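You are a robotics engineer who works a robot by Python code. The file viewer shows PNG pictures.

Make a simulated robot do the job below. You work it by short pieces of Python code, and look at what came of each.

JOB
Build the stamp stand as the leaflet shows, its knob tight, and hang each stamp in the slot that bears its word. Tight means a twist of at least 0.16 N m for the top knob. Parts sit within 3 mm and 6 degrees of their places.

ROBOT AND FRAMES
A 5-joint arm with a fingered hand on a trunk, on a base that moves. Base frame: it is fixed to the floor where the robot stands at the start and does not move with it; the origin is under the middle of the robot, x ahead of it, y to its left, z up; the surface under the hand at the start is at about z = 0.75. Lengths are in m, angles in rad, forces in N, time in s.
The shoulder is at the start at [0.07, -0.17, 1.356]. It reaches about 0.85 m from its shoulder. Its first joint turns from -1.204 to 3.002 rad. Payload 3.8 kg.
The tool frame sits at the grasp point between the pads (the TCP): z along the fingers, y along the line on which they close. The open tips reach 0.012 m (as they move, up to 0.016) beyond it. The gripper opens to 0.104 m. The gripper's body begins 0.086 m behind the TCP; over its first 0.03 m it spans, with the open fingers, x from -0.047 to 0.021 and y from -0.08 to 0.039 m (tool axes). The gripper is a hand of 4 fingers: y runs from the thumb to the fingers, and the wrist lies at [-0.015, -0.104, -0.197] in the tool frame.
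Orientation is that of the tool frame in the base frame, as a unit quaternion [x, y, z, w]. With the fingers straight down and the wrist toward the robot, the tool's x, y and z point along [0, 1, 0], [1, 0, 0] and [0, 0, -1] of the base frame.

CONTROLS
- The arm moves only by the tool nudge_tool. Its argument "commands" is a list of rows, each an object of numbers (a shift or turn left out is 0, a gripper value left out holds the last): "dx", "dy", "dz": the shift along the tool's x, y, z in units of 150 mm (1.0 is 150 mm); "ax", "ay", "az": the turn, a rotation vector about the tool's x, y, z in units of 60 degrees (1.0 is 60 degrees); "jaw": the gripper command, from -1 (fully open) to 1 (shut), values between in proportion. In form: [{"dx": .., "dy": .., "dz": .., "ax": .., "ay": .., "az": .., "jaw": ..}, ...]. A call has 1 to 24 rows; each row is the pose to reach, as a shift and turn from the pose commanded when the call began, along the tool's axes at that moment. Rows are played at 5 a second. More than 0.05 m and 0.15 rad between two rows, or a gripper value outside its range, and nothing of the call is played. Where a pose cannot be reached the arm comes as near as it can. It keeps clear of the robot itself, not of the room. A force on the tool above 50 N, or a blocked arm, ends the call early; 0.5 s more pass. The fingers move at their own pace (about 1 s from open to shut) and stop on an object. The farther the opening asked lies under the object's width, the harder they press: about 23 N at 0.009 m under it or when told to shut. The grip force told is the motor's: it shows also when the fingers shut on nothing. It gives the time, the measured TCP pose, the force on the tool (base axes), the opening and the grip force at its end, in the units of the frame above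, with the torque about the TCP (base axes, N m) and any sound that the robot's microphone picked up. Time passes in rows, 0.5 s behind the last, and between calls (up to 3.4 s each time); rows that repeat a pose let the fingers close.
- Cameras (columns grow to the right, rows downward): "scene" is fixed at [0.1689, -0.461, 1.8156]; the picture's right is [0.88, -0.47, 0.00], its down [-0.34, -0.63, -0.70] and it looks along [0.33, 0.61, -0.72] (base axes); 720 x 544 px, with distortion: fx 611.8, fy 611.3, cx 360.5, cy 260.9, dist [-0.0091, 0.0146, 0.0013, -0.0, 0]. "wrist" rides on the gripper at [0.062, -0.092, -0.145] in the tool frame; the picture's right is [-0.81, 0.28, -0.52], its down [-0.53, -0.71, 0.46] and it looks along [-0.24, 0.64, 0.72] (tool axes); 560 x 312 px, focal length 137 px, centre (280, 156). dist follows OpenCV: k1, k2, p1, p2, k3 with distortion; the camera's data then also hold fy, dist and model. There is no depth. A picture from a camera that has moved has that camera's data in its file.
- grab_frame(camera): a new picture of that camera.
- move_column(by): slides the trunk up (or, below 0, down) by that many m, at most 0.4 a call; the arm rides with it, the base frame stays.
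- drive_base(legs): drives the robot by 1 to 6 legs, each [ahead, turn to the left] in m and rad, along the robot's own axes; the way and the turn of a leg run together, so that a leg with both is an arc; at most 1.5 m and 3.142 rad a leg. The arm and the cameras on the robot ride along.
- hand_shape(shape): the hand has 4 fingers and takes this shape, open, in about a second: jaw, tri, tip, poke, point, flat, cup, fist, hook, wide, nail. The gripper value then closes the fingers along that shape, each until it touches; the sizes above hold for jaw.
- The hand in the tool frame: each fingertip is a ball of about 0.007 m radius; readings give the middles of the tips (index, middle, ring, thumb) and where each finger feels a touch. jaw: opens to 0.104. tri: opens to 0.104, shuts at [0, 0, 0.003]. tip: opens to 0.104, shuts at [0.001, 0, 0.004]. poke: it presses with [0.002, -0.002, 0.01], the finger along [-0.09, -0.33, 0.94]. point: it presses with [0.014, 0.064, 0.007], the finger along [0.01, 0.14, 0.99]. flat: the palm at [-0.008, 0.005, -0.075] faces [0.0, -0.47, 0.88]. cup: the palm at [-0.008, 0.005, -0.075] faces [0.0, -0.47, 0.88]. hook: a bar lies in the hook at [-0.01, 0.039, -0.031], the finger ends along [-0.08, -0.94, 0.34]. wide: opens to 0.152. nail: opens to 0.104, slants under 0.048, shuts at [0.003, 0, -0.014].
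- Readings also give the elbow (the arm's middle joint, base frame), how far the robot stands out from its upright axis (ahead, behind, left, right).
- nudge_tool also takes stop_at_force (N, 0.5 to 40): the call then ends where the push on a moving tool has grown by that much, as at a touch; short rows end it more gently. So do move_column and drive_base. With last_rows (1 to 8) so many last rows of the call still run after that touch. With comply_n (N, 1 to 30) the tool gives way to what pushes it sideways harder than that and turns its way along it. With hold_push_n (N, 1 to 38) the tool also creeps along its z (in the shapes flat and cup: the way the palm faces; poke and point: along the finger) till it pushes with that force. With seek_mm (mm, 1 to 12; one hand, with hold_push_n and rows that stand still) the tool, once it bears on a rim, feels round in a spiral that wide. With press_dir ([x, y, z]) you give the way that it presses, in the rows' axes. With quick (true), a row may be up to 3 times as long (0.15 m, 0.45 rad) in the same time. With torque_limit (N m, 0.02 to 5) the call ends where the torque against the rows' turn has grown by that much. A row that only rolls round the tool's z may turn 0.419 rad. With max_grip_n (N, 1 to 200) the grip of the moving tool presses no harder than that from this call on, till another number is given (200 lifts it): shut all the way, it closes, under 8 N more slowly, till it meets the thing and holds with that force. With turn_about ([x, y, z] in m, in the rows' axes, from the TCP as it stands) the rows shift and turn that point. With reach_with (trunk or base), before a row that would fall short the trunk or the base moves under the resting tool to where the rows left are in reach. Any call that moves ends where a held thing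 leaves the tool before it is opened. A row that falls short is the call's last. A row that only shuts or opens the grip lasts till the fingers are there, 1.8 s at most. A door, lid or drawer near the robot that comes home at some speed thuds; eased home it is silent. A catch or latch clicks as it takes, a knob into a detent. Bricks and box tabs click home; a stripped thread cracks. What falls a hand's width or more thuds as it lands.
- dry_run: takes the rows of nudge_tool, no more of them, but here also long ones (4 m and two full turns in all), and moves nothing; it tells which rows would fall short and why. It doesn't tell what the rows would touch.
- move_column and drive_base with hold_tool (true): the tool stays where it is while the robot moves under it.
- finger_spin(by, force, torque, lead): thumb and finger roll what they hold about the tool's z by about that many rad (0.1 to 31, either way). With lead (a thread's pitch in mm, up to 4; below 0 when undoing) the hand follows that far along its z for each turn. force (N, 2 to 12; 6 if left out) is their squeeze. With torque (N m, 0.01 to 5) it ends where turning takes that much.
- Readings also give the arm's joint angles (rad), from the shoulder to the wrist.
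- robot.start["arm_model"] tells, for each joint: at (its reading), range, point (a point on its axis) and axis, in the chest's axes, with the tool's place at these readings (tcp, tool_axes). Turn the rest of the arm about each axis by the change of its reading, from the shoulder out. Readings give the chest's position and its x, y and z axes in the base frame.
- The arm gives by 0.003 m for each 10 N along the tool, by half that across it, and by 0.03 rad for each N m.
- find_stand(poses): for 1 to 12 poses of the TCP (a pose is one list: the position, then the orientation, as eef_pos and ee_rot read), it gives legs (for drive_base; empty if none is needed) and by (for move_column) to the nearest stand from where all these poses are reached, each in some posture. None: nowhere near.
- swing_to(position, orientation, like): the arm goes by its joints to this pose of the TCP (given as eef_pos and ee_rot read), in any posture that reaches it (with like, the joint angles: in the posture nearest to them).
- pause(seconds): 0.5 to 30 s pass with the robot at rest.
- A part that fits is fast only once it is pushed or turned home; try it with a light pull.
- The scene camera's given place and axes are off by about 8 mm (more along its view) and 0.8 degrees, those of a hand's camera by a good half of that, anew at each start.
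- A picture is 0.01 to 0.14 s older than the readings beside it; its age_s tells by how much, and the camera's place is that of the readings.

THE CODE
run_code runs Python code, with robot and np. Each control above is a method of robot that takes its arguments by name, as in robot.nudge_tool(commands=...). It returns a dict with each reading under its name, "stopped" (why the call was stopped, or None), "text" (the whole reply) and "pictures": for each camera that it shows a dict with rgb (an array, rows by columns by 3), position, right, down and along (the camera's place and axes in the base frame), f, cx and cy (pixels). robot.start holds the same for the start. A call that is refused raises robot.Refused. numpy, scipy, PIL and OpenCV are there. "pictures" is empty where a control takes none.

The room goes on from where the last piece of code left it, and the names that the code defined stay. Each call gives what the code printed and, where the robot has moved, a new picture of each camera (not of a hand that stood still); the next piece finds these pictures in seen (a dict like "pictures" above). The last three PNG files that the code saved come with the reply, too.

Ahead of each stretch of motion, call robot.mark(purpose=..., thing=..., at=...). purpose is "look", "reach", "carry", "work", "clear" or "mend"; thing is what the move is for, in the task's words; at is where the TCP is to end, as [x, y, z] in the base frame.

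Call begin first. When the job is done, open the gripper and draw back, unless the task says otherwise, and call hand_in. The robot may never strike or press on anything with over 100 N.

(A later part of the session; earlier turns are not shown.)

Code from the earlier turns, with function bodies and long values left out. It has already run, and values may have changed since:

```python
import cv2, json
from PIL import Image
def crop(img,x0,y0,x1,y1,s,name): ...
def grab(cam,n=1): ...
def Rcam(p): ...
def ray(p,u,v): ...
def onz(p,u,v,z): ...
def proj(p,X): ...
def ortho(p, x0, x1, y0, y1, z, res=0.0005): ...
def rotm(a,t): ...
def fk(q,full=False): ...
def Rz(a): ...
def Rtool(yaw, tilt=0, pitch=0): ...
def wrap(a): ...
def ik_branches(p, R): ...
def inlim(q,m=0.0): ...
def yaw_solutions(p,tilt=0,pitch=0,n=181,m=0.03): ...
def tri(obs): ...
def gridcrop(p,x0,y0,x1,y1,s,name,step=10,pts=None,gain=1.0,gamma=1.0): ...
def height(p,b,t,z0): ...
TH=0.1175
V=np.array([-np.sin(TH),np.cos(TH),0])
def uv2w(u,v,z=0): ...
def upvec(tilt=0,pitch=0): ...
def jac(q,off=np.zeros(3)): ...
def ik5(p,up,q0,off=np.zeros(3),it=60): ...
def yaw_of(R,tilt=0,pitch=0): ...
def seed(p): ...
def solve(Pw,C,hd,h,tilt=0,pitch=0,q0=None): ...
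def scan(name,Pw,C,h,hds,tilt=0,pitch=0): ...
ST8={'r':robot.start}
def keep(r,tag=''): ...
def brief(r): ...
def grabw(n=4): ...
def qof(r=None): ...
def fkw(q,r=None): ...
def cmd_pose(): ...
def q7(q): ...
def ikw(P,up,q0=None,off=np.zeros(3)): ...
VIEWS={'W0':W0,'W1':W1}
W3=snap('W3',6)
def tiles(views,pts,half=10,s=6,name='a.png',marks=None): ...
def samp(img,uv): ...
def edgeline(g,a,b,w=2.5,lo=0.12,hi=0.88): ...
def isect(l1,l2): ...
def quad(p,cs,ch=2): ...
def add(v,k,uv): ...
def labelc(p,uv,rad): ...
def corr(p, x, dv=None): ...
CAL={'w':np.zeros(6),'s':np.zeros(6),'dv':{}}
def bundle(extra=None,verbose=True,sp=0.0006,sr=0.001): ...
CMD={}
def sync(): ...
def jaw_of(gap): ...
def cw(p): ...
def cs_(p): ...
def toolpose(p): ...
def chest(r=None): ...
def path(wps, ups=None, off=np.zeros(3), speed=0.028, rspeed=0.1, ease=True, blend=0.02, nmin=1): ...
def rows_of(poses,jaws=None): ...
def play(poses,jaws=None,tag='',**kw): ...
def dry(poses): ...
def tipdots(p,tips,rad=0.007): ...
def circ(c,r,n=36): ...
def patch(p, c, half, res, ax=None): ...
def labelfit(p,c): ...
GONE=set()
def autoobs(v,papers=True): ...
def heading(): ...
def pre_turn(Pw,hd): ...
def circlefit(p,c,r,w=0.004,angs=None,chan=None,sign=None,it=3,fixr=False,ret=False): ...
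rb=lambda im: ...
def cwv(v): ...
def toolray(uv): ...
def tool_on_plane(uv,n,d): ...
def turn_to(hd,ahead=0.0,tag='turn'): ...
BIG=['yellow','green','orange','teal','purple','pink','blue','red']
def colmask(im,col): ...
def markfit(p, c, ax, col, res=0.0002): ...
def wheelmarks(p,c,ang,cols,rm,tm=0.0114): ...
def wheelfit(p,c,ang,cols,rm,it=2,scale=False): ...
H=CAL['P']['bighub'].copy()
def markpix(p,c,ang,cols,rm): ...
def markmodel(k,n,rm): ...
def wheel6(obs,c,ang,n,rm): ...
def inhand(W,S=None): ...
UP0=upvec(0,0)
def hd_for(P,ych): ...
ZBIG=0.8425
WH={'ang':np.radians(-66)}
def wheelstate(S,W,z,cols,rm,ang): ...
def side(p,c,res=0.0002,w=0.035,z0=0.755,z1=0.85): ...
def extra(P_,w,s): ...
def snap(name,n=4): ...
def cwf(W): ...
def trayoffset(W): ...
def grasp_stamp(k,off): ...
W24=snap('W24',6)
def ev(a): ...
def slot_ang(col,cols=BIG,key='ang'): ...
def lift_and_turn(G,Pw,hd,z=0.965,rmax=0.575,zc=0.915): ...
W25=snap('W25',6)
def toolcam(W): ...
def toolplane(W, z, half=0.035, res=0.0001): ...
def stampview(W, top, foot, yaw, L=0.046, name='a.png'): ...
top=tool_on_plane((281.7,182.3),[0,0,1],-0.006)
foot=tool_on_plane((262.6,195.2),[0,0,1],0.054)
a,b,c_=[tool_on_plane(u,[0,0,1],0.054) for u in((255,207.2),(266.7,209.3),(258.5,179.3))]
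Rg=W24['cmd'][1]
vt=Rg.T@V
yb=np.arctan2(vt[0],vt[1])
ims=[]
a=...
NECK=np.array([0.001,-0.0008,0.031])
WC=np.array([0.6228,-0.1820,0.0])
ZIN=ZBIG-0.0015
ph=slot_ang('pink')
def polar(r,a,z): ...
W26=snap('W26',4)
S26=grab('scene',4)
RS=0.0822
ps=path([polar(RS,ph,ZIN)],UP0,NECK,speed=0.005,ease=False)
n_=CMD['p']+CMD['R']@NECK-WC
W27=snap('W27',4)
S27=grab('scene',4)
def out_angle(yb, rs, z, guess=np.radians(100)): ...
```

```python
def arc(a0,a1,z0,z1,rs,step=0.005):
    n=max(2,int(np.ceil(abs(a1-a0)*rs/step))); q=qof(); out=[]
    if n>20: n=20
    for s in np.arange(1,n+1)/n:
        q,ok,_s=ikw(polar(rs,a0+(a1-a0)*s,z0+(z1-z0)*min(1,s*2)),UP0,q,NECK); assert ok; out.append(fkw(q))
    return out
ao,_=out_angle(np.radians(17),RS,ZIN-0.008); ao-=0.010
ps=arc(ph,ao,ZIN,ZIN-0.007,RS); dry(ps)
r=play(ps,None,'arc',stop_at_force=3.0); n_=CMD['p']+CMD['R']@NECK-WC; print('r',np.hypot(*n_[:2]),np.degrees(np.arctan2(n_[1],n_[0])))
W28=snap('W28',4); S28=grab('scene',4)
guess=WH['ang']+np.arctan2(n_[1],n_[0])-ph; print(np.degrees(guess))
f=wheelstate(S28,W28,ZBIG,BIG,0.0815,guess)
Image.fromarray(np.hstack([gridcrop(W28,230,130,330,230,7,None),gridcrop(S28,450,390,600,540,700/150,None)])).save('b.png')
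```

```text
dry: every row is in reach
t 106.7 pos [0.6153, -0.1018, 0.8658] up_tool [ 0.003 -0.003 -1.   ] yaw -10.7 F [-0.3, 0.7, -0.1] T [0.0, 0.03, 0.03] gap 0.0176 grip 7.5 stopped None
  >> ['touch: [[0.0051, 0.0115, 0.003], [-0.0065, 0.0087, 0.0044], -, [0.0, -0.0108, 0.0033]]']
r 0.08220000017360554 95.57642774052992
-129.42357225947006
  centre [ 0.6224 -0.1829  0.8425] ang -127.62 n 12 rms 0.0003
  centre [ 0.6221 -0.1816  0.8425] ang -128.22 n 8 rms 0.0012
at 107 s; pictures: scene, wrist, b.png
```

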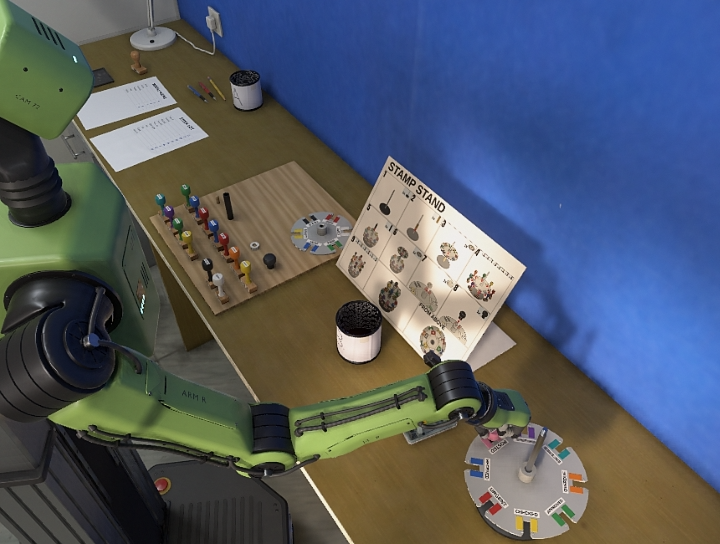

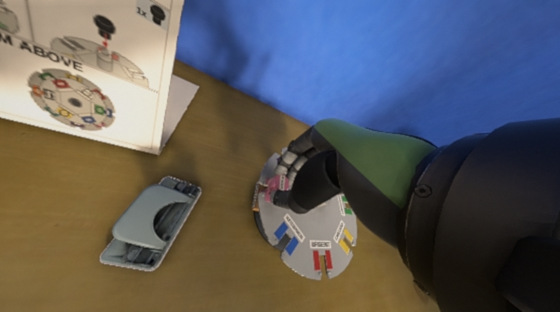

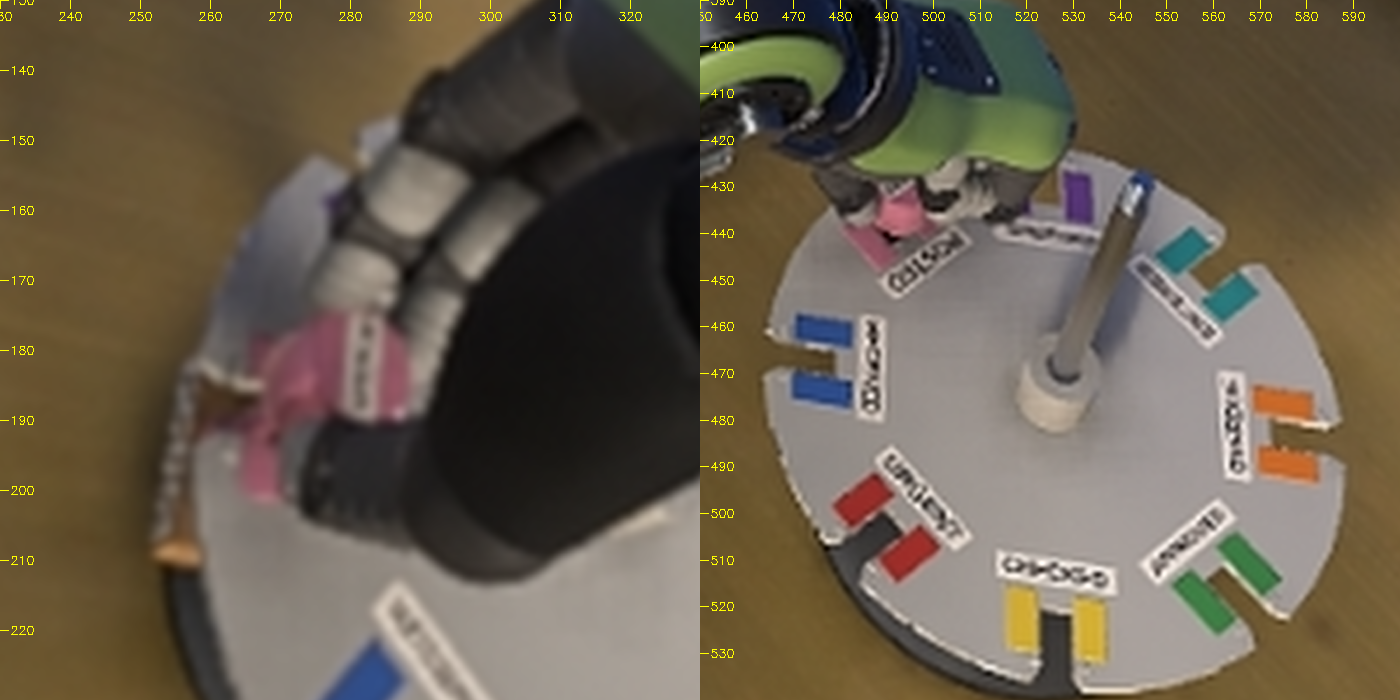

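```python
a2=ao+0.02
ps=path([polar(RS,a2,ZIN-0.009),polar(RS,a2,ZIN-0.020)],UP0,NECK,speed=0.002,ease=False,blend=0.001)
r=play(ps,None,'seat',stop_at_force=1.3); print(CMD['p'])
W29=snap('W29',4); S29=grab('scene',4)
f=wheelstate(S29,W29,ZBIG,BIG,0.0815,np.radians(-127.6))
Image.fromarray(np.hstack([gridcrop(W29,230,130,330,230,7,None),gridcrop(S29,450,390,600,540,700/150,None)])).save('b.png')
```

```text
t 108.9 pos [0.6146, -0.1023, 0.8548] up_tool [ 0.001 -0.002 -1.   ] yaw -10.9 F [0.1, 1.6, 0.8] T [0.01, 0.01, 0.0] gap 0.0176 grip 7.9 stopped stopped in row 7: the force on the tool changed by as much as was asked; the commanded pose now lies on the row's line, as far along as the tool got
  >> ['touch: [[0.006, 0.0108, 0.0034], [-0.0074, 0.0085, 0.005], -, [0.0, -0.011, 0.0029]]', "stopped in row 7: the force on the tool changed by as much as was asked; the commanded pose now lies on the row's line, as far along as the tool got"]
[ 0.6138 -0.1015  0.854 ]
  centre [ 0.6225 -0.1827  0.8425] ang -127.34 n 12 rms 0.0007
  centre [ 0.6233 -0.1827  0.8425] ang -127.07 n 7 rms 0.0017
at 109 s; pictures: scene, wrist, b.png
```

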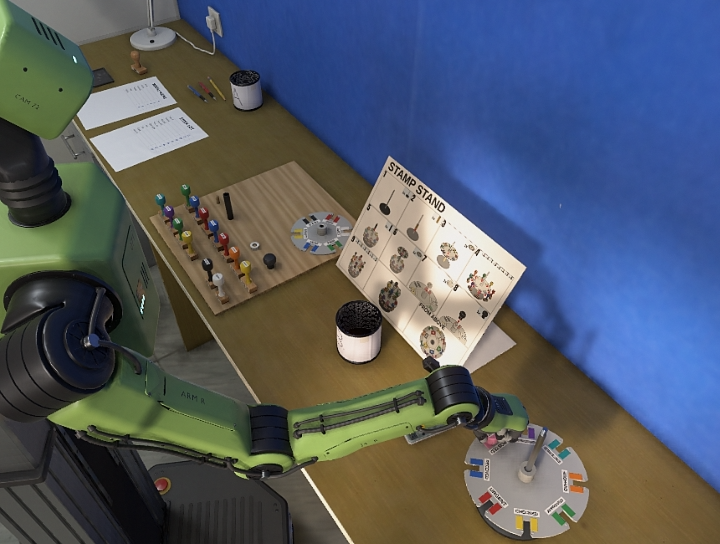

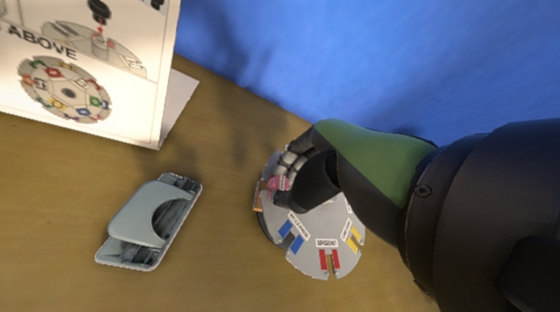

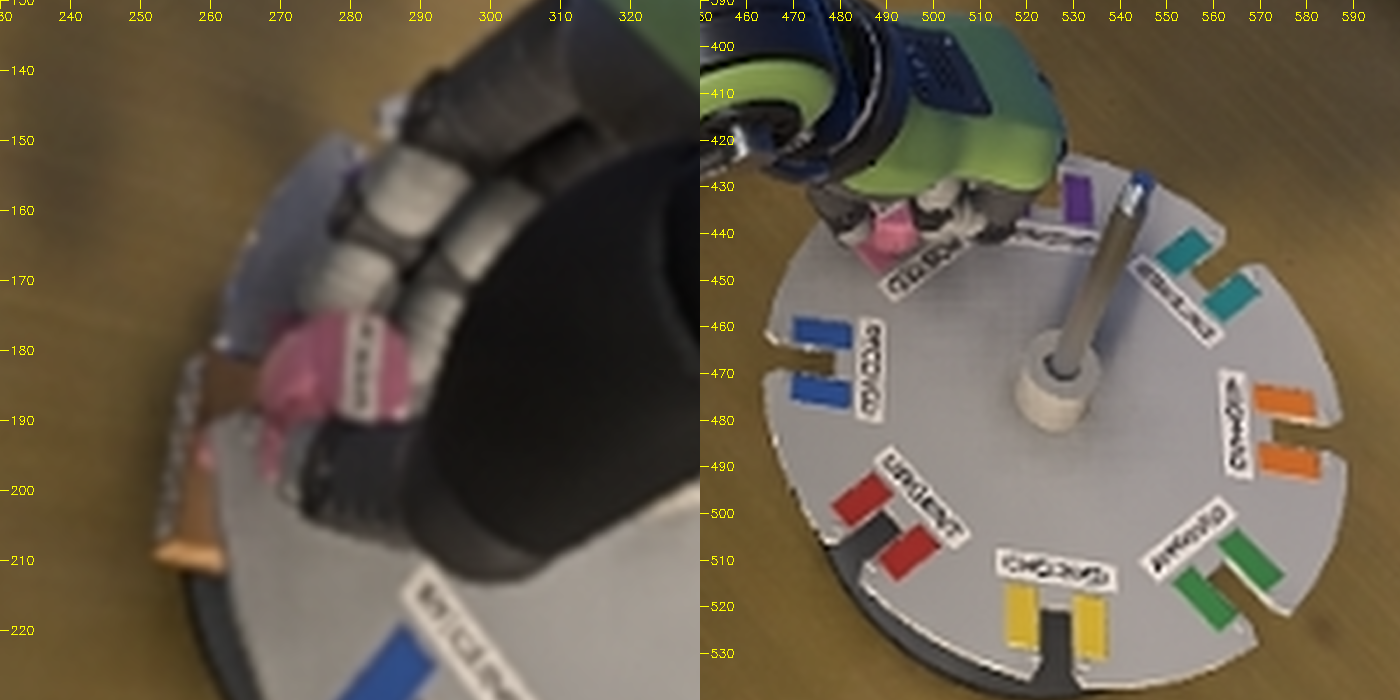

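```python
def release_to(k,rise=0.04,z=0.925,ych=-0.14,gap=0.036,P=None,thing=None):
    P=CAL['P'][k] if P is None else P; hd=hd_for(P,ych); T=pre_turn([P[0],P[1],z],hd)
    c,Rc=chest(); d=T-c; d[2]=0; n=np.linalg.norm(d)
    if n>0.575: T=T-d/n*(n-0.575)
    robot.mark(purpose='clear',thing=thing or 'stamp',at=[float(x) for x in T])
    here=(CMD['p'].copy(),CMD['R'].copy())
    ps=path([CMD['p']+[0,0,rise],T],UP0,speed=0.025,blend=0.015)
    r=play([here]*2+ps,jaw_of(gap),'release'); return hd
hd=release_to('blueB2',thing='POSTED stamp')
W30=snap('W30',4); S30=grab('scene',6)
f=wheelstate(S30,W30,ZBIG,BIG,0.0815,np.radians(-127.4))
Image.fromarray(np.hstack([gridcrop(W30,230,130,330,230,7,None),gridcrop(S30,450,390,600,540,700/150,None)])).save('b.png')
```

```text
t 112.2 pos [0.5025, -0.1101, 0.9247] up_tool [ 0.003 -0.    -1.   ] yaw -17.4 F [-0.2, 0.4, 0.1] T [0.01, 0.02, 0.01] gap 0.0363 grip 0.1 stopped None
  centre [ 0.6223 -0.183   0.8425] ang -127.83 n 13 rms 0.0003
  centre [ 0.624  -0.1842  0.8425] ang -127.63 n 7 rms 0.0011
at 112 s; pictures: scene, wrist, b.png
```

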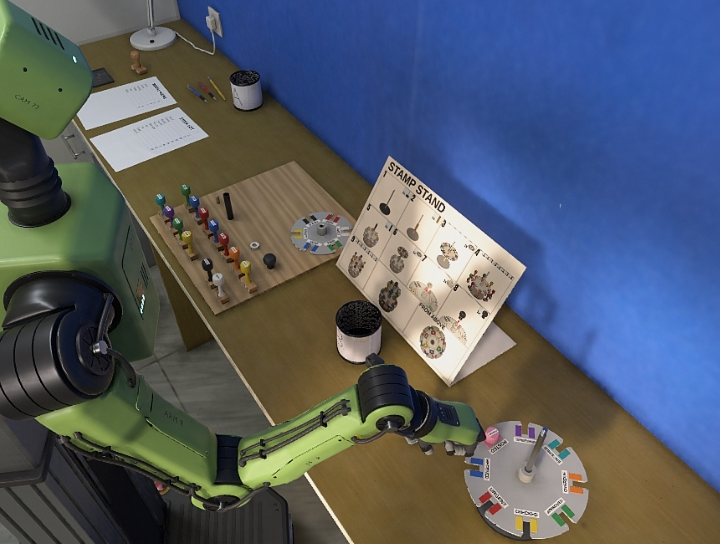

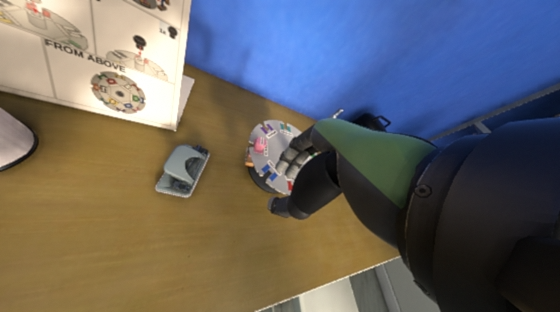

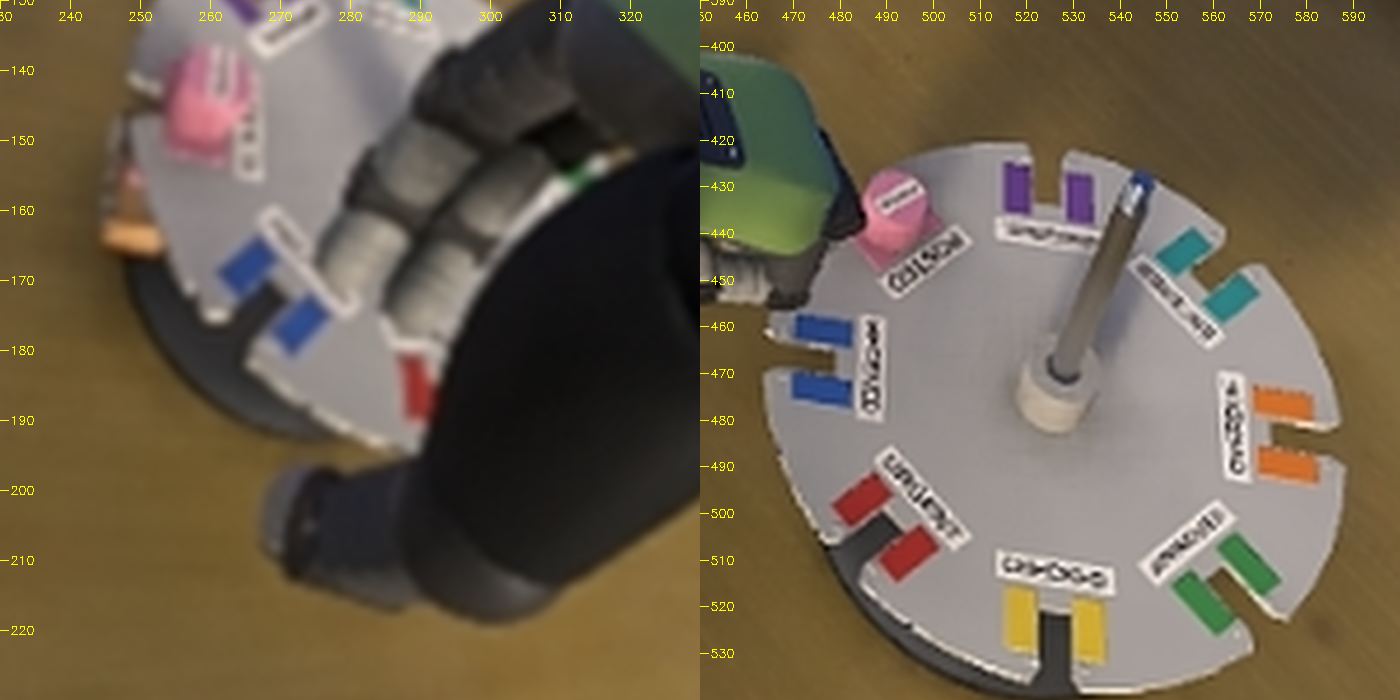

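```python
WH['ang']=f[0][1]; WCS=f[0][0]
X,e=tri([(cs_(S30),(492.6,432.2)),(cwf(W30),(261.8,140.2))]); d=X-WC; print(X,e,np.hypot(*d[:2]),np.degrees(np.arctan2(d[1],d[0])),np.degrees(slot_ang('pink')))
def seatview(S,cen,z,half,name=None,res=0.0002):
    im,X,_=patch(cs_(S),[cen[0],cen[1],z],half,res); return np.clip(im*1.2,0,255).astype(np.uint8)
def checkstamps(S,cols,have,key,zp,rs,cen,dz=0.0185):
    ims=[]
    for col in have:
        a=slot_ang(col,cols,key); c=np.array([cen[0],cen[1],zp+dz])+rs*ev(a)
        im,X,_=patch(cs_(S),c,0.02,0.0002,-ev(a)); im=np.clip(im*1.2,0,255).astype(np.uint8); n=im.shape[0]//2
        cv2.rectangle(im,(n-53,n-19),(n+53,n+19),(0,255,255),1); ims.append(im)
    return np.hstack(ims)
Image.fromarray(cv2.resize(checkstamps(S30,BIG,['pink'],'ang',ZBIG,0.082,WCS),None,fx=2,fy=2)).save('a.png')
P=CAL['P']['blueB2']; robot.mark(purpose='reach',thing='RECEIVED stamp',at=[float(P[0]),float(P[1]),0.832])
r=turn_to(hd)
W31=snap('W31',6); off=trayoffset(W31); print(off)
def labelsheet(W,ks,name,res=0.0001):
    ims=[]
    for k in ks:
        im,X,ins=patch(cwf(W) if 'cmd' in W else cw(W),CAL['P'][k],0.015,res); im=np.clip(im*1.3,0,255).astype(np.uint8); cv2.putText(im,k,(3,12),0,0.45,(255,255,0),1); ims.append(im)
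    im=np.hstack(ims)
    if name: Image.fromarray(im).save(name)
    return im
Image.fromarray(np.vstack([labelsheet(W,['blueB2','redB1','redB2','yellowA','yellowB'],None) for W in (W3,W24,W31)])).save('b.png')
```

```text
[ 0.6131 -0.1008  0.8625] [array([ 0.3, -0.6]), array([0. , 0.6])] 0.08178714078169481 96.80524882673205 97.16704717181536
t 116.2 pos [0.3703, 0.6683, 0.9241] up_tool [-0.    -0.002 -1.   ] yaw 71.6 F [0.1, 0.1, 0.0] T [-0.01, -0.04, 0.01] gap 0.0363 grip 0.1 stopped None
base [0.0453, 0.2088, 1.195] [0.0421, 0.2107, 1.276] hd 68.61 gain 1.000
offsets [('teal', [0.1, -1.9]), ('purple', [-0.1, -1.3]), ('greenA', [0.4, -0.9]), ('yellowA', [-0.1, -1.0]), ('greenB', [-0.5, -1.5]), ('blueB1', [-0.2, -0.8]), ('redB1', [-0.3, -1.0]), ('blueB2', [-0.4, -0.1]), ('redB2', [-0.3, -0.5]), ('orange', [-0.1, -0.4])]
[-0.0002 -0.0009  0.    ]
at 116 s; pictures: scene, wrist, a.png, b.png
```

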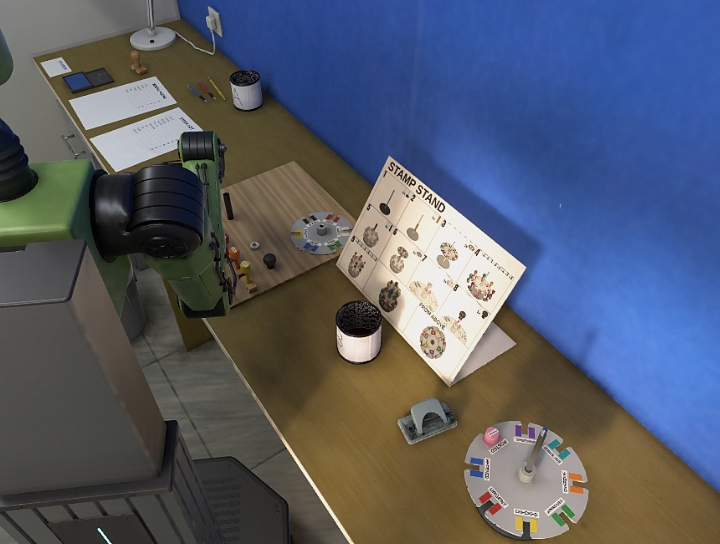

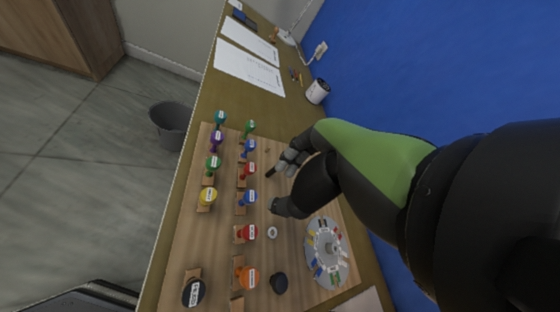

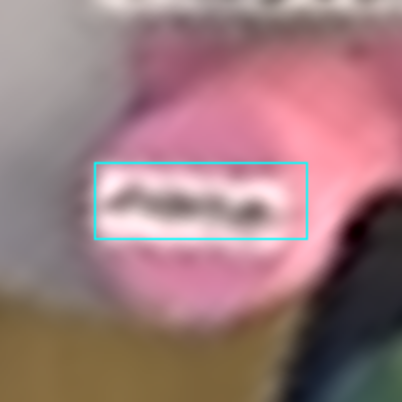

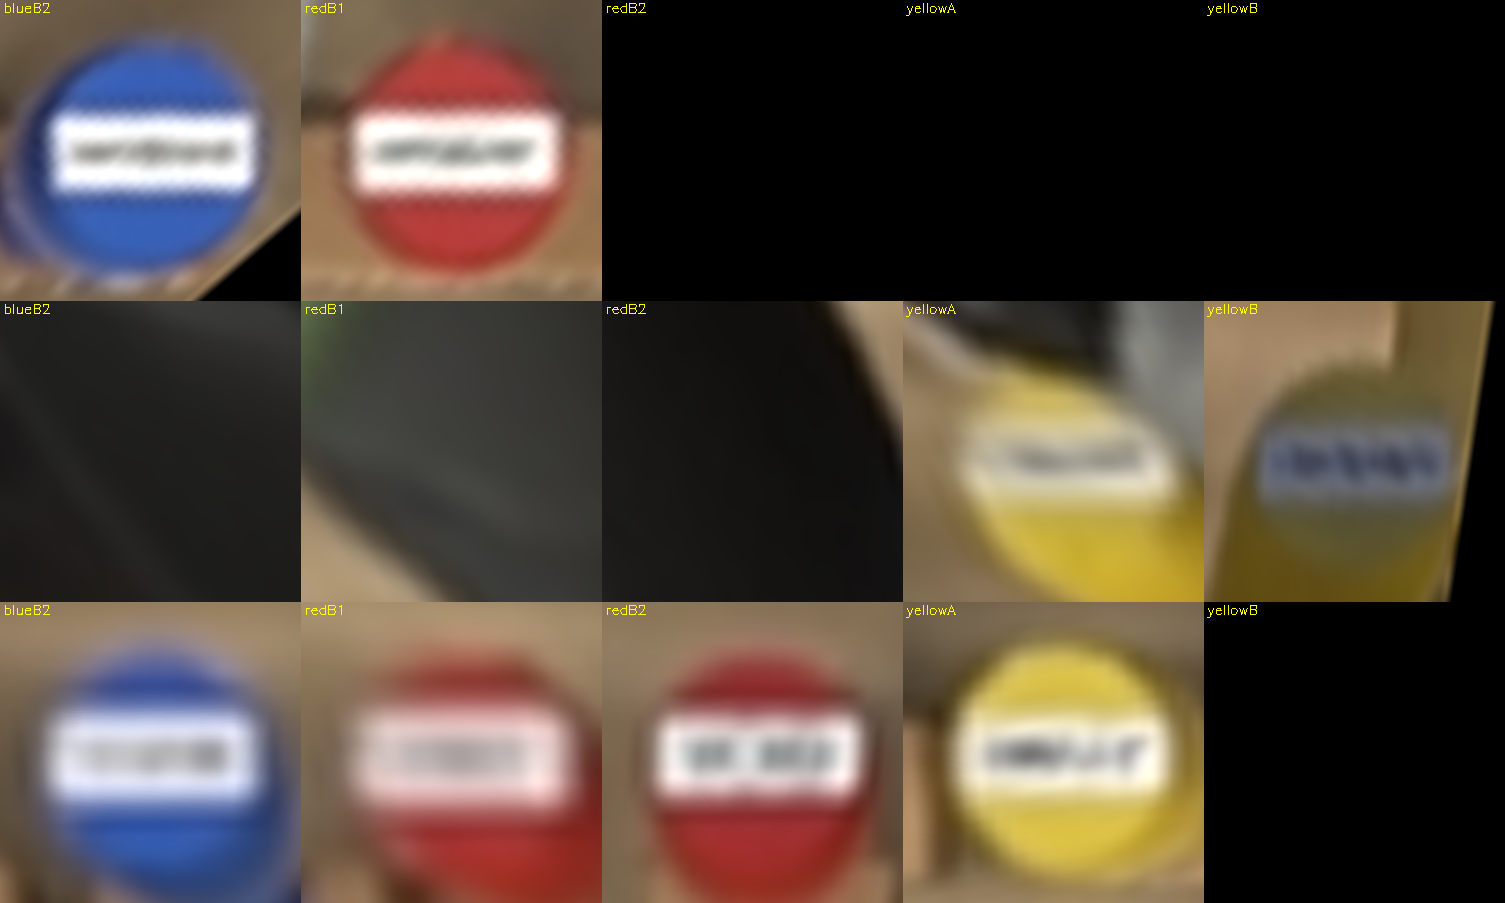

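```python
CNT=[32]
def vsnap(n=4):
    CNT[0]+=1; return snap('W%d'%CNT[0],n)
CUR={}
def fetch(k,col,word,off,cols=BIG,key='ang',hd=np.radians(-17),rpre=0.134,z=0.965,L=0.046,zfin=0.855):
    G=grasp_stamp(k,off*0.7); r=ST8['r']
    Wg=vsnap(4); Rg=toolpose(Wg)[1]; vt=Rg.T@V; CUR.update(k=k,col=col,word=word,yb=np.arctan2(vt[0],vt[1]),Wg=Wg)
    touch=[l for l in r['text'].split('\n') if l.startswith('touch')]
    if not touch or touch[0].count('[')!=4 or r['finger_gap']<0.012: print('GRASP DOUBT'); return
    GONE.add(k); ph=slot_ang(col,cols,key); print('slot at',np.degrees(ph))
    robot.mark(purpose='carry',thing=word+' stamp',at=[float(x) for x in polar(RS if cols is BIG else RS2,np.radians(100),zfin)])
    lift_and_turn(G,polar(rpre,ph,0),hd,z=z)
    W=vsnap(6); S=grab('scene',4); CUR.update(W=W,S=S); print('yb expected %.1f'%np.degrees(CUR['yb']),ST8['r']['fingertips'])
    stampview(W,(0.0016,-0.001),(0.0005,-0.0005),CUR['yb'],L=L)
fetch('blueB2','blue','RECEIVED',off)
f=wheelstate(CUR['S'],CUR['W'],ZBIG,BIG,0.0815,WH['ang'])
Image.fromarray(labelsheet(CUR['Wg'],['redB2','orange','yellowA','black','yellowB'],None)).save('b.png')
```

```text
t 119.2 pos [0.3617, 0.6719, 0.8316] up_tool [ 0.002 -0.    -1.   ] yaw 72.8 F [0.3, 0.3, 0.9] T [0.02, 0.03, -0.01] gap 0.0203 grip 7.8 stopped None
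  >> ['mean force: [-0.12, -0.2, 0.05]', 'touch: [[0.0061, 0.0123, 0.0034], [-0.007, 0.0119, 0.0029], -, [0.0003, -0.0087, 0.0018]]']
[[0.0077, 0.0164, 0.003], [-0.0094, 0.0173, 0.004], [-0.0249, -0.0074, -0.0583], [0.0005, -0.0149, 0.0023]]
slot at 142.16704717181537
t 121.1 pos [0.3879, 0.6594, 0.968] up_tool [-0.002  0.    -1.   ] yaw 67.9 F [-0.1, 0.5, 0.3] T [0.01, 0.02, -0.02] gap 0.0197 grip 8.1 stopped None
  >> ['touch: [[0.0053, 0.0122, 0.0042], [-0.0069, 0.0115, 0.003], -, [-0.0008, -0.0101, 0.0021]]']
t 125.0 pos [0.5214, -0.0888, 0.9686] up_tool [ 0.  0. -1.] yaw -16.8 F [-0.4, 0.4, 0.2] T [0.0, -0.01, 0.0] gap 0.0193 grip 7.9 stopped None
base [0.0405, 0.2122, -0.272] [0.0406, 0.2103, 1.2768] hd -15.78 gain 0.996
  >> ['touch: [[0.0058, 0.0107, 0.0032], [-0.0075, 0.0107, 0.0034], -, [0.0002, -0.0101, 0.0025]]']
yb expected 23.8 [[0.0092, 0.0146, 0.0025], [-0.0097, 0.0152, 0.0032], [-0.0252, -0.0042, -0.0665], [0.0001, -0.0158, 0.0022]]
  centre [ 0.6223 -0.183   0.8425] ang -127.82 n 13 rms 0.0003
  centre [ 0.6227 -0.1816  0.8425] ang -128.89 n 4 rms 0.0007
at 125 s; pictures: scene, wrist, a.png, b.png
```

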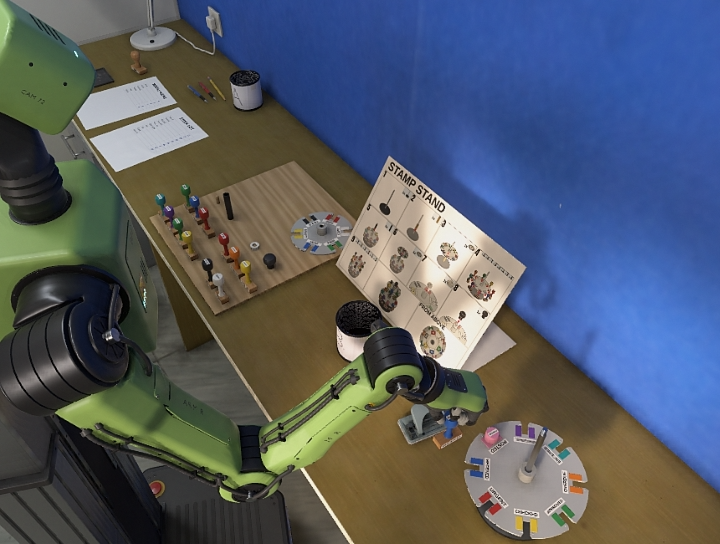

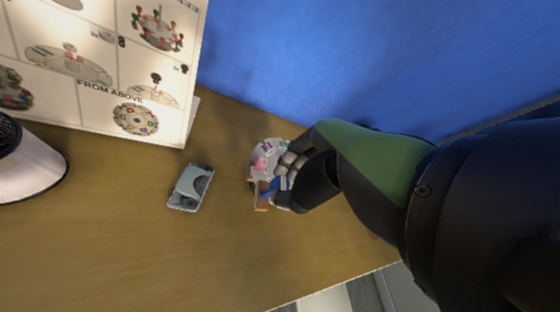

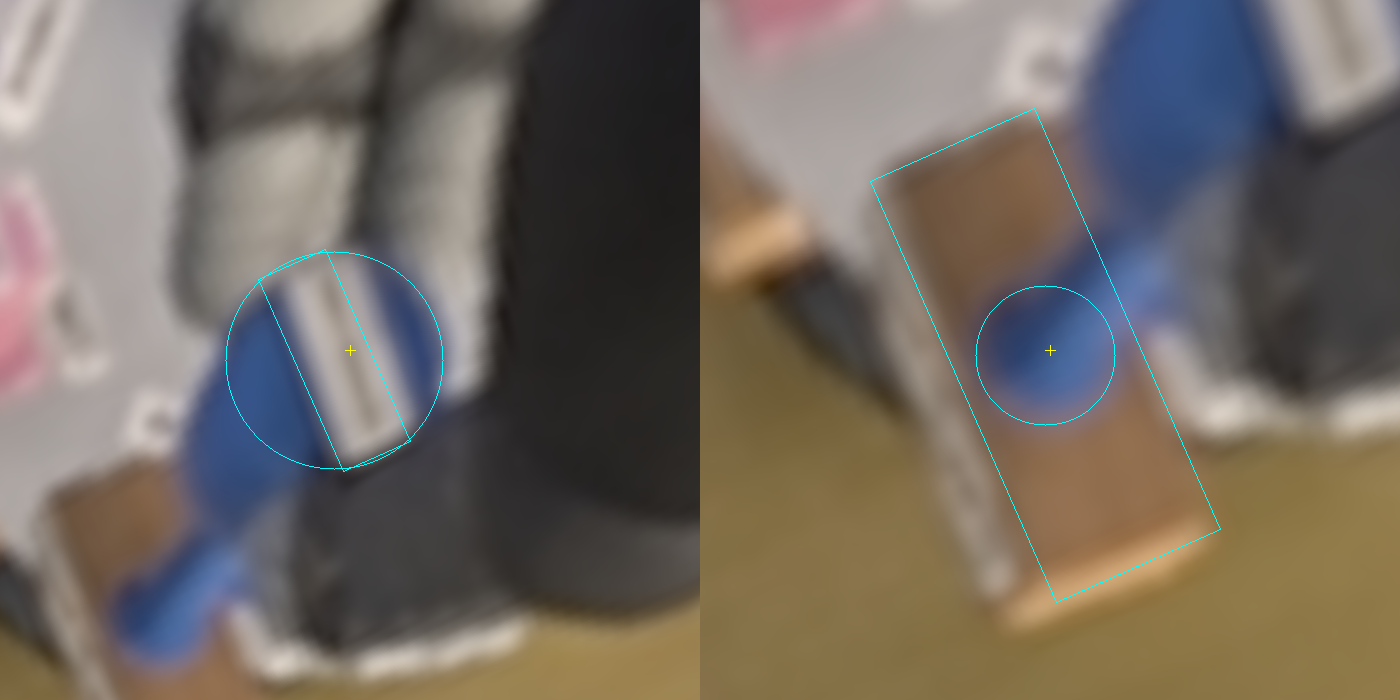

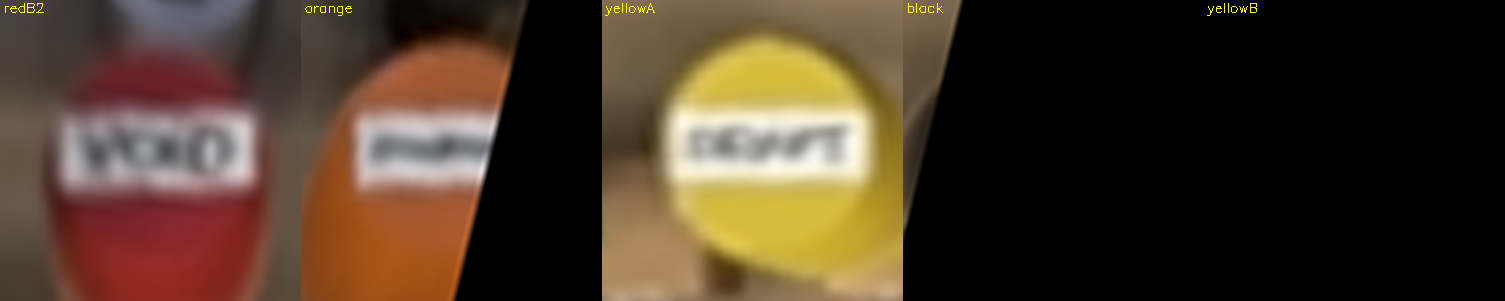

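```python
def poses_at(pts,up=None):
    q=qof(); out=[]
    for X in pts:
        q,ok,_s=ikw(X,UP0 if up is None else up,q,NECK); assert ok; out.append(fkw(q))
    return out
def hang(yb,neck,cols=BIG,key='ang',zp=None,rs=None,rim=0.102,hd2=0.026,ao=None,up=None):
    global NECK
    zp=ZBIG if zp is None else zp; rs=RS if rs is None else rs; up=UP0 if up is None else up
    NECK=np.array([neck[0],neck[1],0.031]); zin=zp-0.0015; ph=slot_ang(CUR['col'],cols,key); rp=rim+hd2+0.006
    if ph<0: ph+=2*np.pi
    if ao is None: ao,_=out_angle(yb,rs,zin)
    print('in %.1f out %.1f'%(np.degrees(ph),np.degrees(ao)))
    ps=path([polar(rp+0.002,ph,zin+0.05),polar(rp,ph,zin),polar(rim+0.012,ph,zin)],up,NECK,speed=0.022,blend=0.008)
    r=play(ps,None,'front of slot')
    if r['stopped']: return False
    sg=np.sign(ao-ph); a1=ao+sg*0.0015/rs; n=max(2,int(np.ceil(abs(a1-ph)*rs/0.007)))
    pts=[polar(x,ph,zin) for x in np.linspace(rim+0.012,rs,6)[1:]]
    pts+=[polar(rs,ph+(a1-ph)*s,zin-0.007*min(1,2*s)) for s in np.arange(1,n+1)/n]
    pts+=[polar(rs,ao,zin-0.009),polar(rs+0.0002,ao,zin-0.013),polar(rs+0.0003,ao,zin-0.0165)]
    ps=poses_at(pts,up); r=play(ps,None,'hang',stop_at_force=2.2)
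    n_=CMD['p']+CMD['R']@NECK-WC; a=np.arctan2(n_[1],n_[0]); print('r %.4f a %.1f z %.4f'%(np.hypot(*n_[:2]),np.degrees(a),n_[2]))
    W=vsnap(4); S=grab('scene',4); CUR.update(W2=W,S2=S,ao=ao)
    f=wheelstate(S,None,zp,cols,0.0815 if cols is BIG else RM2,WH[key]+a-ph)
    if f: WH[key]=f[0][1]; print('slot now %.1f'%np.degrees(slot_ang(CUR['col'],cols,key)))
    Image.fromarray(np.hstack([gridcrop(W,220,130,330,240,700/110,None),gridcrop(S,450,380,610,540,700/160,None)])).save('b.png')
    return n_[2]<zin-0.012
ok=hang(np.radians(22.5),(0.0003,-0.0002)); print(ok)
```

```text
in 142.2 out 98.3
t 126.8 pos [0.5326, -0.1124, 0.8723] up_tool [-0.    -0.003 -1.   ] yaw -20.0 F [0.0, 0.0, -0.7] T [-0.01, 0.01, 0.03] gap 0.0193 grip 8.2 stopped None
  >> ['touch: [[0.0061, 0.011, 0.0033], [-0.0063, 0.0111, 0.0029], -, [0.0, -0.0103, 0.0035]]']
t 131.6 pos [0.6109, -0.0999, 0.856] up_tool [ 0.001 -0.004 -1.   ] yaw -14.4 F [-0.4, 0.4, 0.0] T [0.01, 0.01, -0.01] gap 0.0183 grip 7.9 stopped None
  >> ['touch: [[0.0057, 0.0113, 0.0028], [-0.0073, 0.0109, 0.0032], -, [0.0003, -0.0104, 0.0032]]']
r 0.0825 a 98.3 z 0.8245
  centre [ 0.6223 -0.1822  0.8425] ang -170.58 n 11 rms 0.0005
slot now 99.4
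True
at 132 s; pictures: scene, wrist, b.png
```

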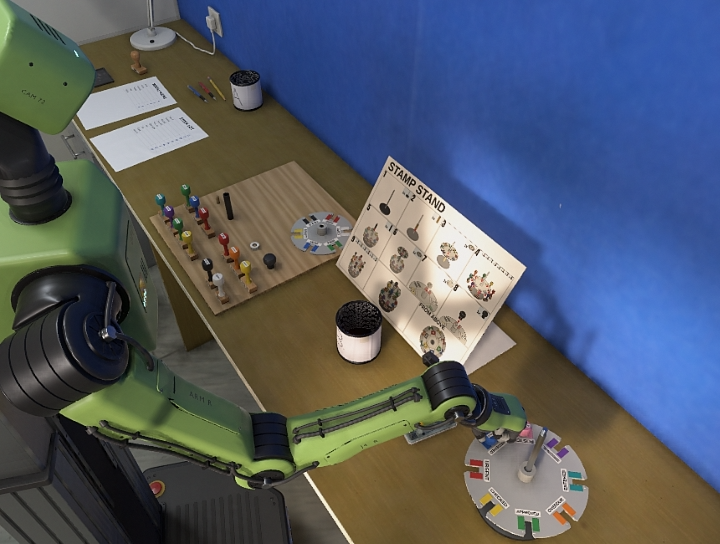

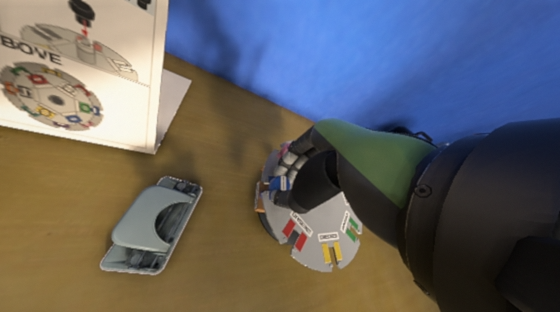

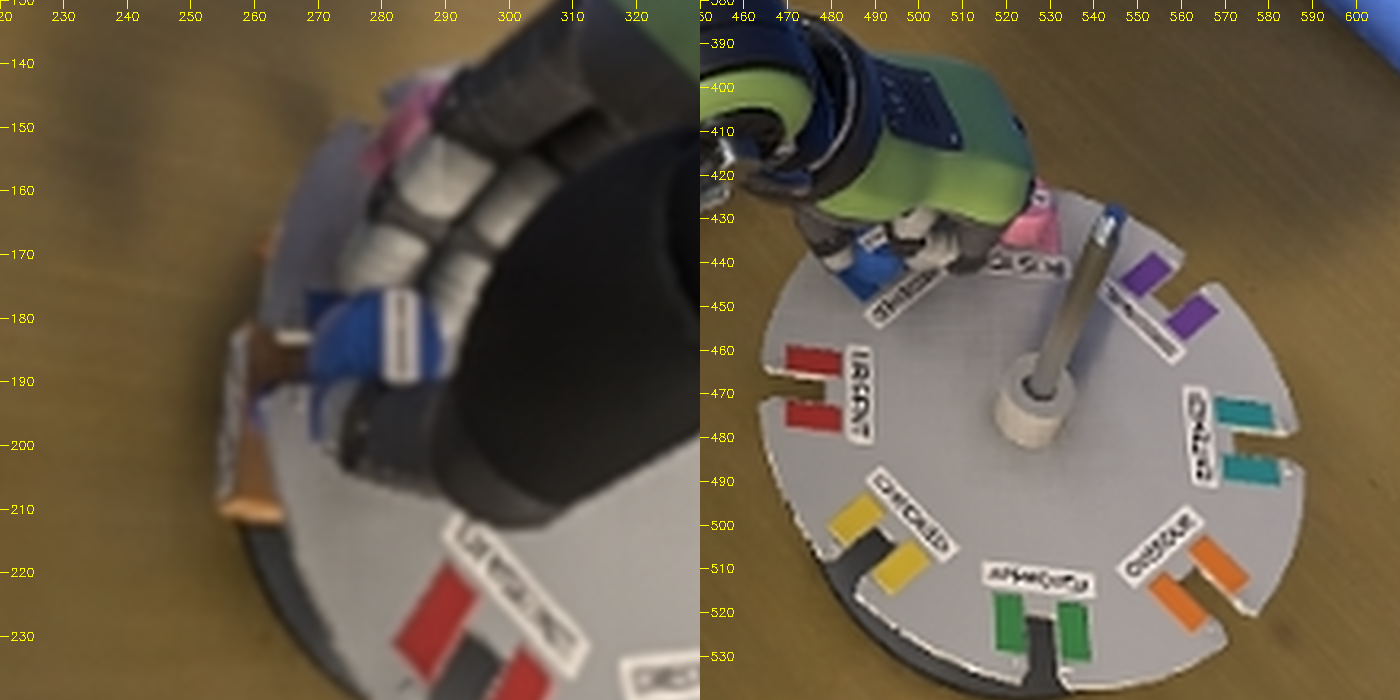

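```python
HUNG=['pink','blue']
def next_stamp(k,word,prev,cols=BIG,key='ang',zp=None,ych=-0.14,rise=0.04,z=0.925):
    zp=ZBIG if zp is None else zp
    hd=release_to(k,thing=prev+' stamp',ych=ych,rise=rise,z=z)
    CUR['W3']=vsnap(3)
    P=CAL['P'][k]; robot.mark(purpose='reach',thing=word+' stamp',at=[float(P[0]),float(P[1]),0.832])
    turn_to(hd)
    S=grab('scene',6); f=wheelstate(S,None,zp,cols,0.0815 if cols is BIG else RM2,WH[key]); CUR['S3']=S
    if f: WH[key]=f[0][1]; CUR['cen']=f[0][0]
    W=vsnap(5); CUR['Wh']=W
    return trayoffset(W)
off=next_stamp('redB1','URGENT','RECEIVED'); print(off)
Image.fromarray(cv2.resize(checkstamps(CUR['S3'],BIG,HUNG,'ang',ZBIG,0.082,CUR['cen'],dz=0.020),None,fx=2,fy=2)).save('c.png')
if np.linalg.norm(off)<0.003: fetch('redB1','red','URGENT',off)
```

```text
t 134.4 pos [0.5424, -0.0707, 0.9258] up_tool [-0.003  0.    -1.   ] yaw -11.8 F [-0.4, -0.3, -0.6] T [0.01, 0.0, -0.03] gap 0.0368 grip 0.0 stopped None
t 138.4 pos [0.3533, 0.6938, 0.9272] up_tool [-0.003 -0.004 -1.   ] yaw 74.7 F [0.4, 0.0, 0.0] T [0.01, 0.01, 0.0] gap 0.0368 grip 0.1 stopped None
base [0.0387, 0.2098, 1.237] [0.041, 0.2106, 1.2768] hd 70.80 gain 0.996
  centre [ 0.6223 -0.1822  0.8425] ang -170.39 n 10 rms 0.0004
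offsets [('teal', [-0.5, -1.4]), ('purple', [-0.6, -1.0]), ('greenA', [-0.2, -0.6]), ('yellowA', [-0.6, -0.7]), ('greenB', [-1.3, -2.0]), ('blueB1', [-0.7, -0.5]), ('redB1', [-0.8, -0.8]), ('redB2', [-0.8, -0.4])]
[-0.0007 -0.0008  0.    ]
t 141.5 pos [0.3563, 0.7281, 0.8319] up_tool [-0.    -0.002 -1.   ] yaw 75.4 F [-1.1, 1.3, 0.2] T [-0.01, -0.02, 0.01] gap 0.0175 grip 4.4 stopped None
  >> ['mean force: [0.14, 0.16, 0.25]', 'touch: [[0.0048, 0.008, 0.0053], -, -, [0.0001, -0.0138, 0.0035]]']
[[0.0092, 0.013, 0.0053], [-0.0083, 0.0178, 0.0046], [-0.0249, -0.0076, -0.055], [-0.0005, -0.0209, 0.0027]]
GRASP DOUBT
at 142 s; pictures: scene, wrist, c.png
```

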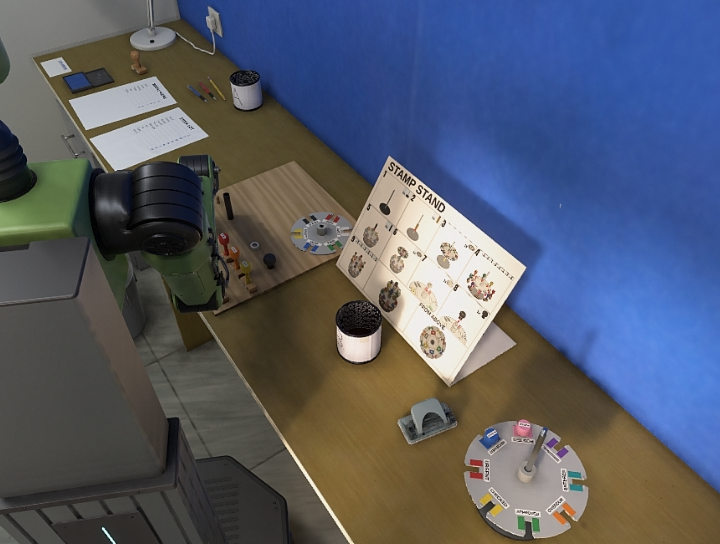

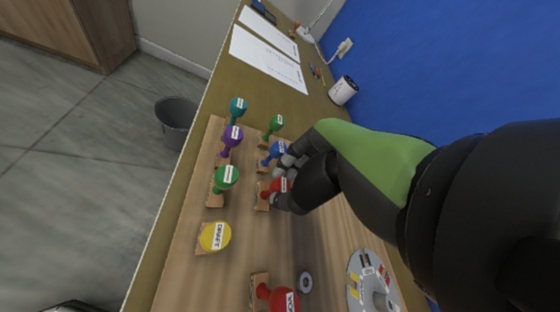

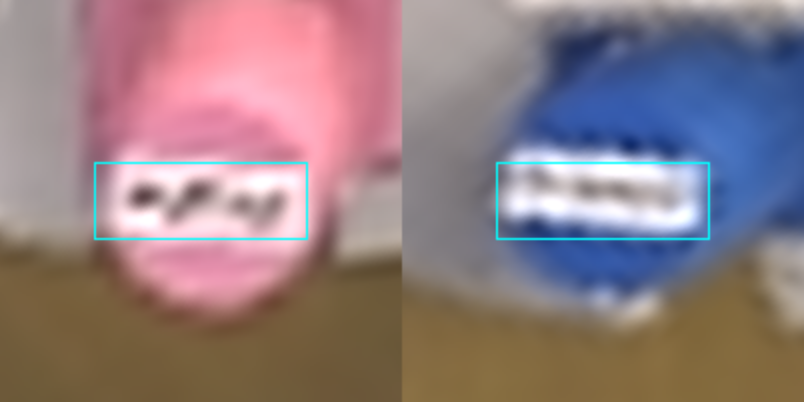

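```python
here=(CMD['p'].copy(),CMD['R'].copy())
r=play([here]*2,1.0,'close more'); print(r['fingertips'])
Wg=vsnap(4); stampview(Wg,(0.0005,-0.0005),(0.0005,-0.0005),CUR['yb'])
def labelyaw(p,c,ax,half=0.0135):
    im,X,ins=patch(p,c,half,0.00015,ax); n=im.shape[0]; yy,xx=np.mgrid[:n,:n]-n//2; w=im.min(2); disc=np.hypot(xx,yy)*0.00015<0.0125
    return im
ims=[]
for W in (CUR['W2'],CUR['W3']):
    for col in ('blue','pink'):
        a=slot_ang(col); im,X,_=patch(cwf(W),polar(0.082,a,0.8625),0.035,0.0002,-ev(a)); im=np.clip(im*1.2,0,255).astype(np.uint8); n=im.shape[0]//2
        cv2.rectangle(im,(n-53,n-19),(n+53,n+19),(0,255,255),1); ims.append(im)
im2=[]
for W in (CUR['W2'],CUR['W3']):
    for col in ('blue','pink'):
        a=slot_ang(col); im,X,_=patch(cwf(W),polar(0.082,a,0.8025),0.035,0.0002,-ev(a)); im=np.clip(im*1.2,0,255).astype(np.uint8); n=im.shape[0]//2
        cv2.rectangle(im,(n-112,n-45),(n+112,n+45),(0,255,255),1); im2.append(im)
Image.fromarray(np.vstack([np.hstack(ims),np.hstack(im2)])).save('b.png')
```

```text
t 142.3 pos [0.357, 0.7277, 0.8313] up_tool [-0.    -0.002 -1.   ] yaw 75.4 F [-0.4, -0.1, 0.0] T [0.03, -0.03, 0.0] gap 0.0183 grip 5.8 stopped None
  >> ['mean force: [0.32, 0.01, -0.08]', 'touch: [[0.0062, 0.0085, 0.0047], [-0.006, 0.0122, 0.0037], -, [0.0002, -0.0111, 0.0019]]']
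[[0.0086, 0.0141, 0.0034], [-0.0091, 0.017, 0.0027], [-0.0252, -0.0074, -0.0625], [-0.0001, -0.0174, 0.0016]]
at 142 s; pictures: scene, wrist, a.png, b.png
```

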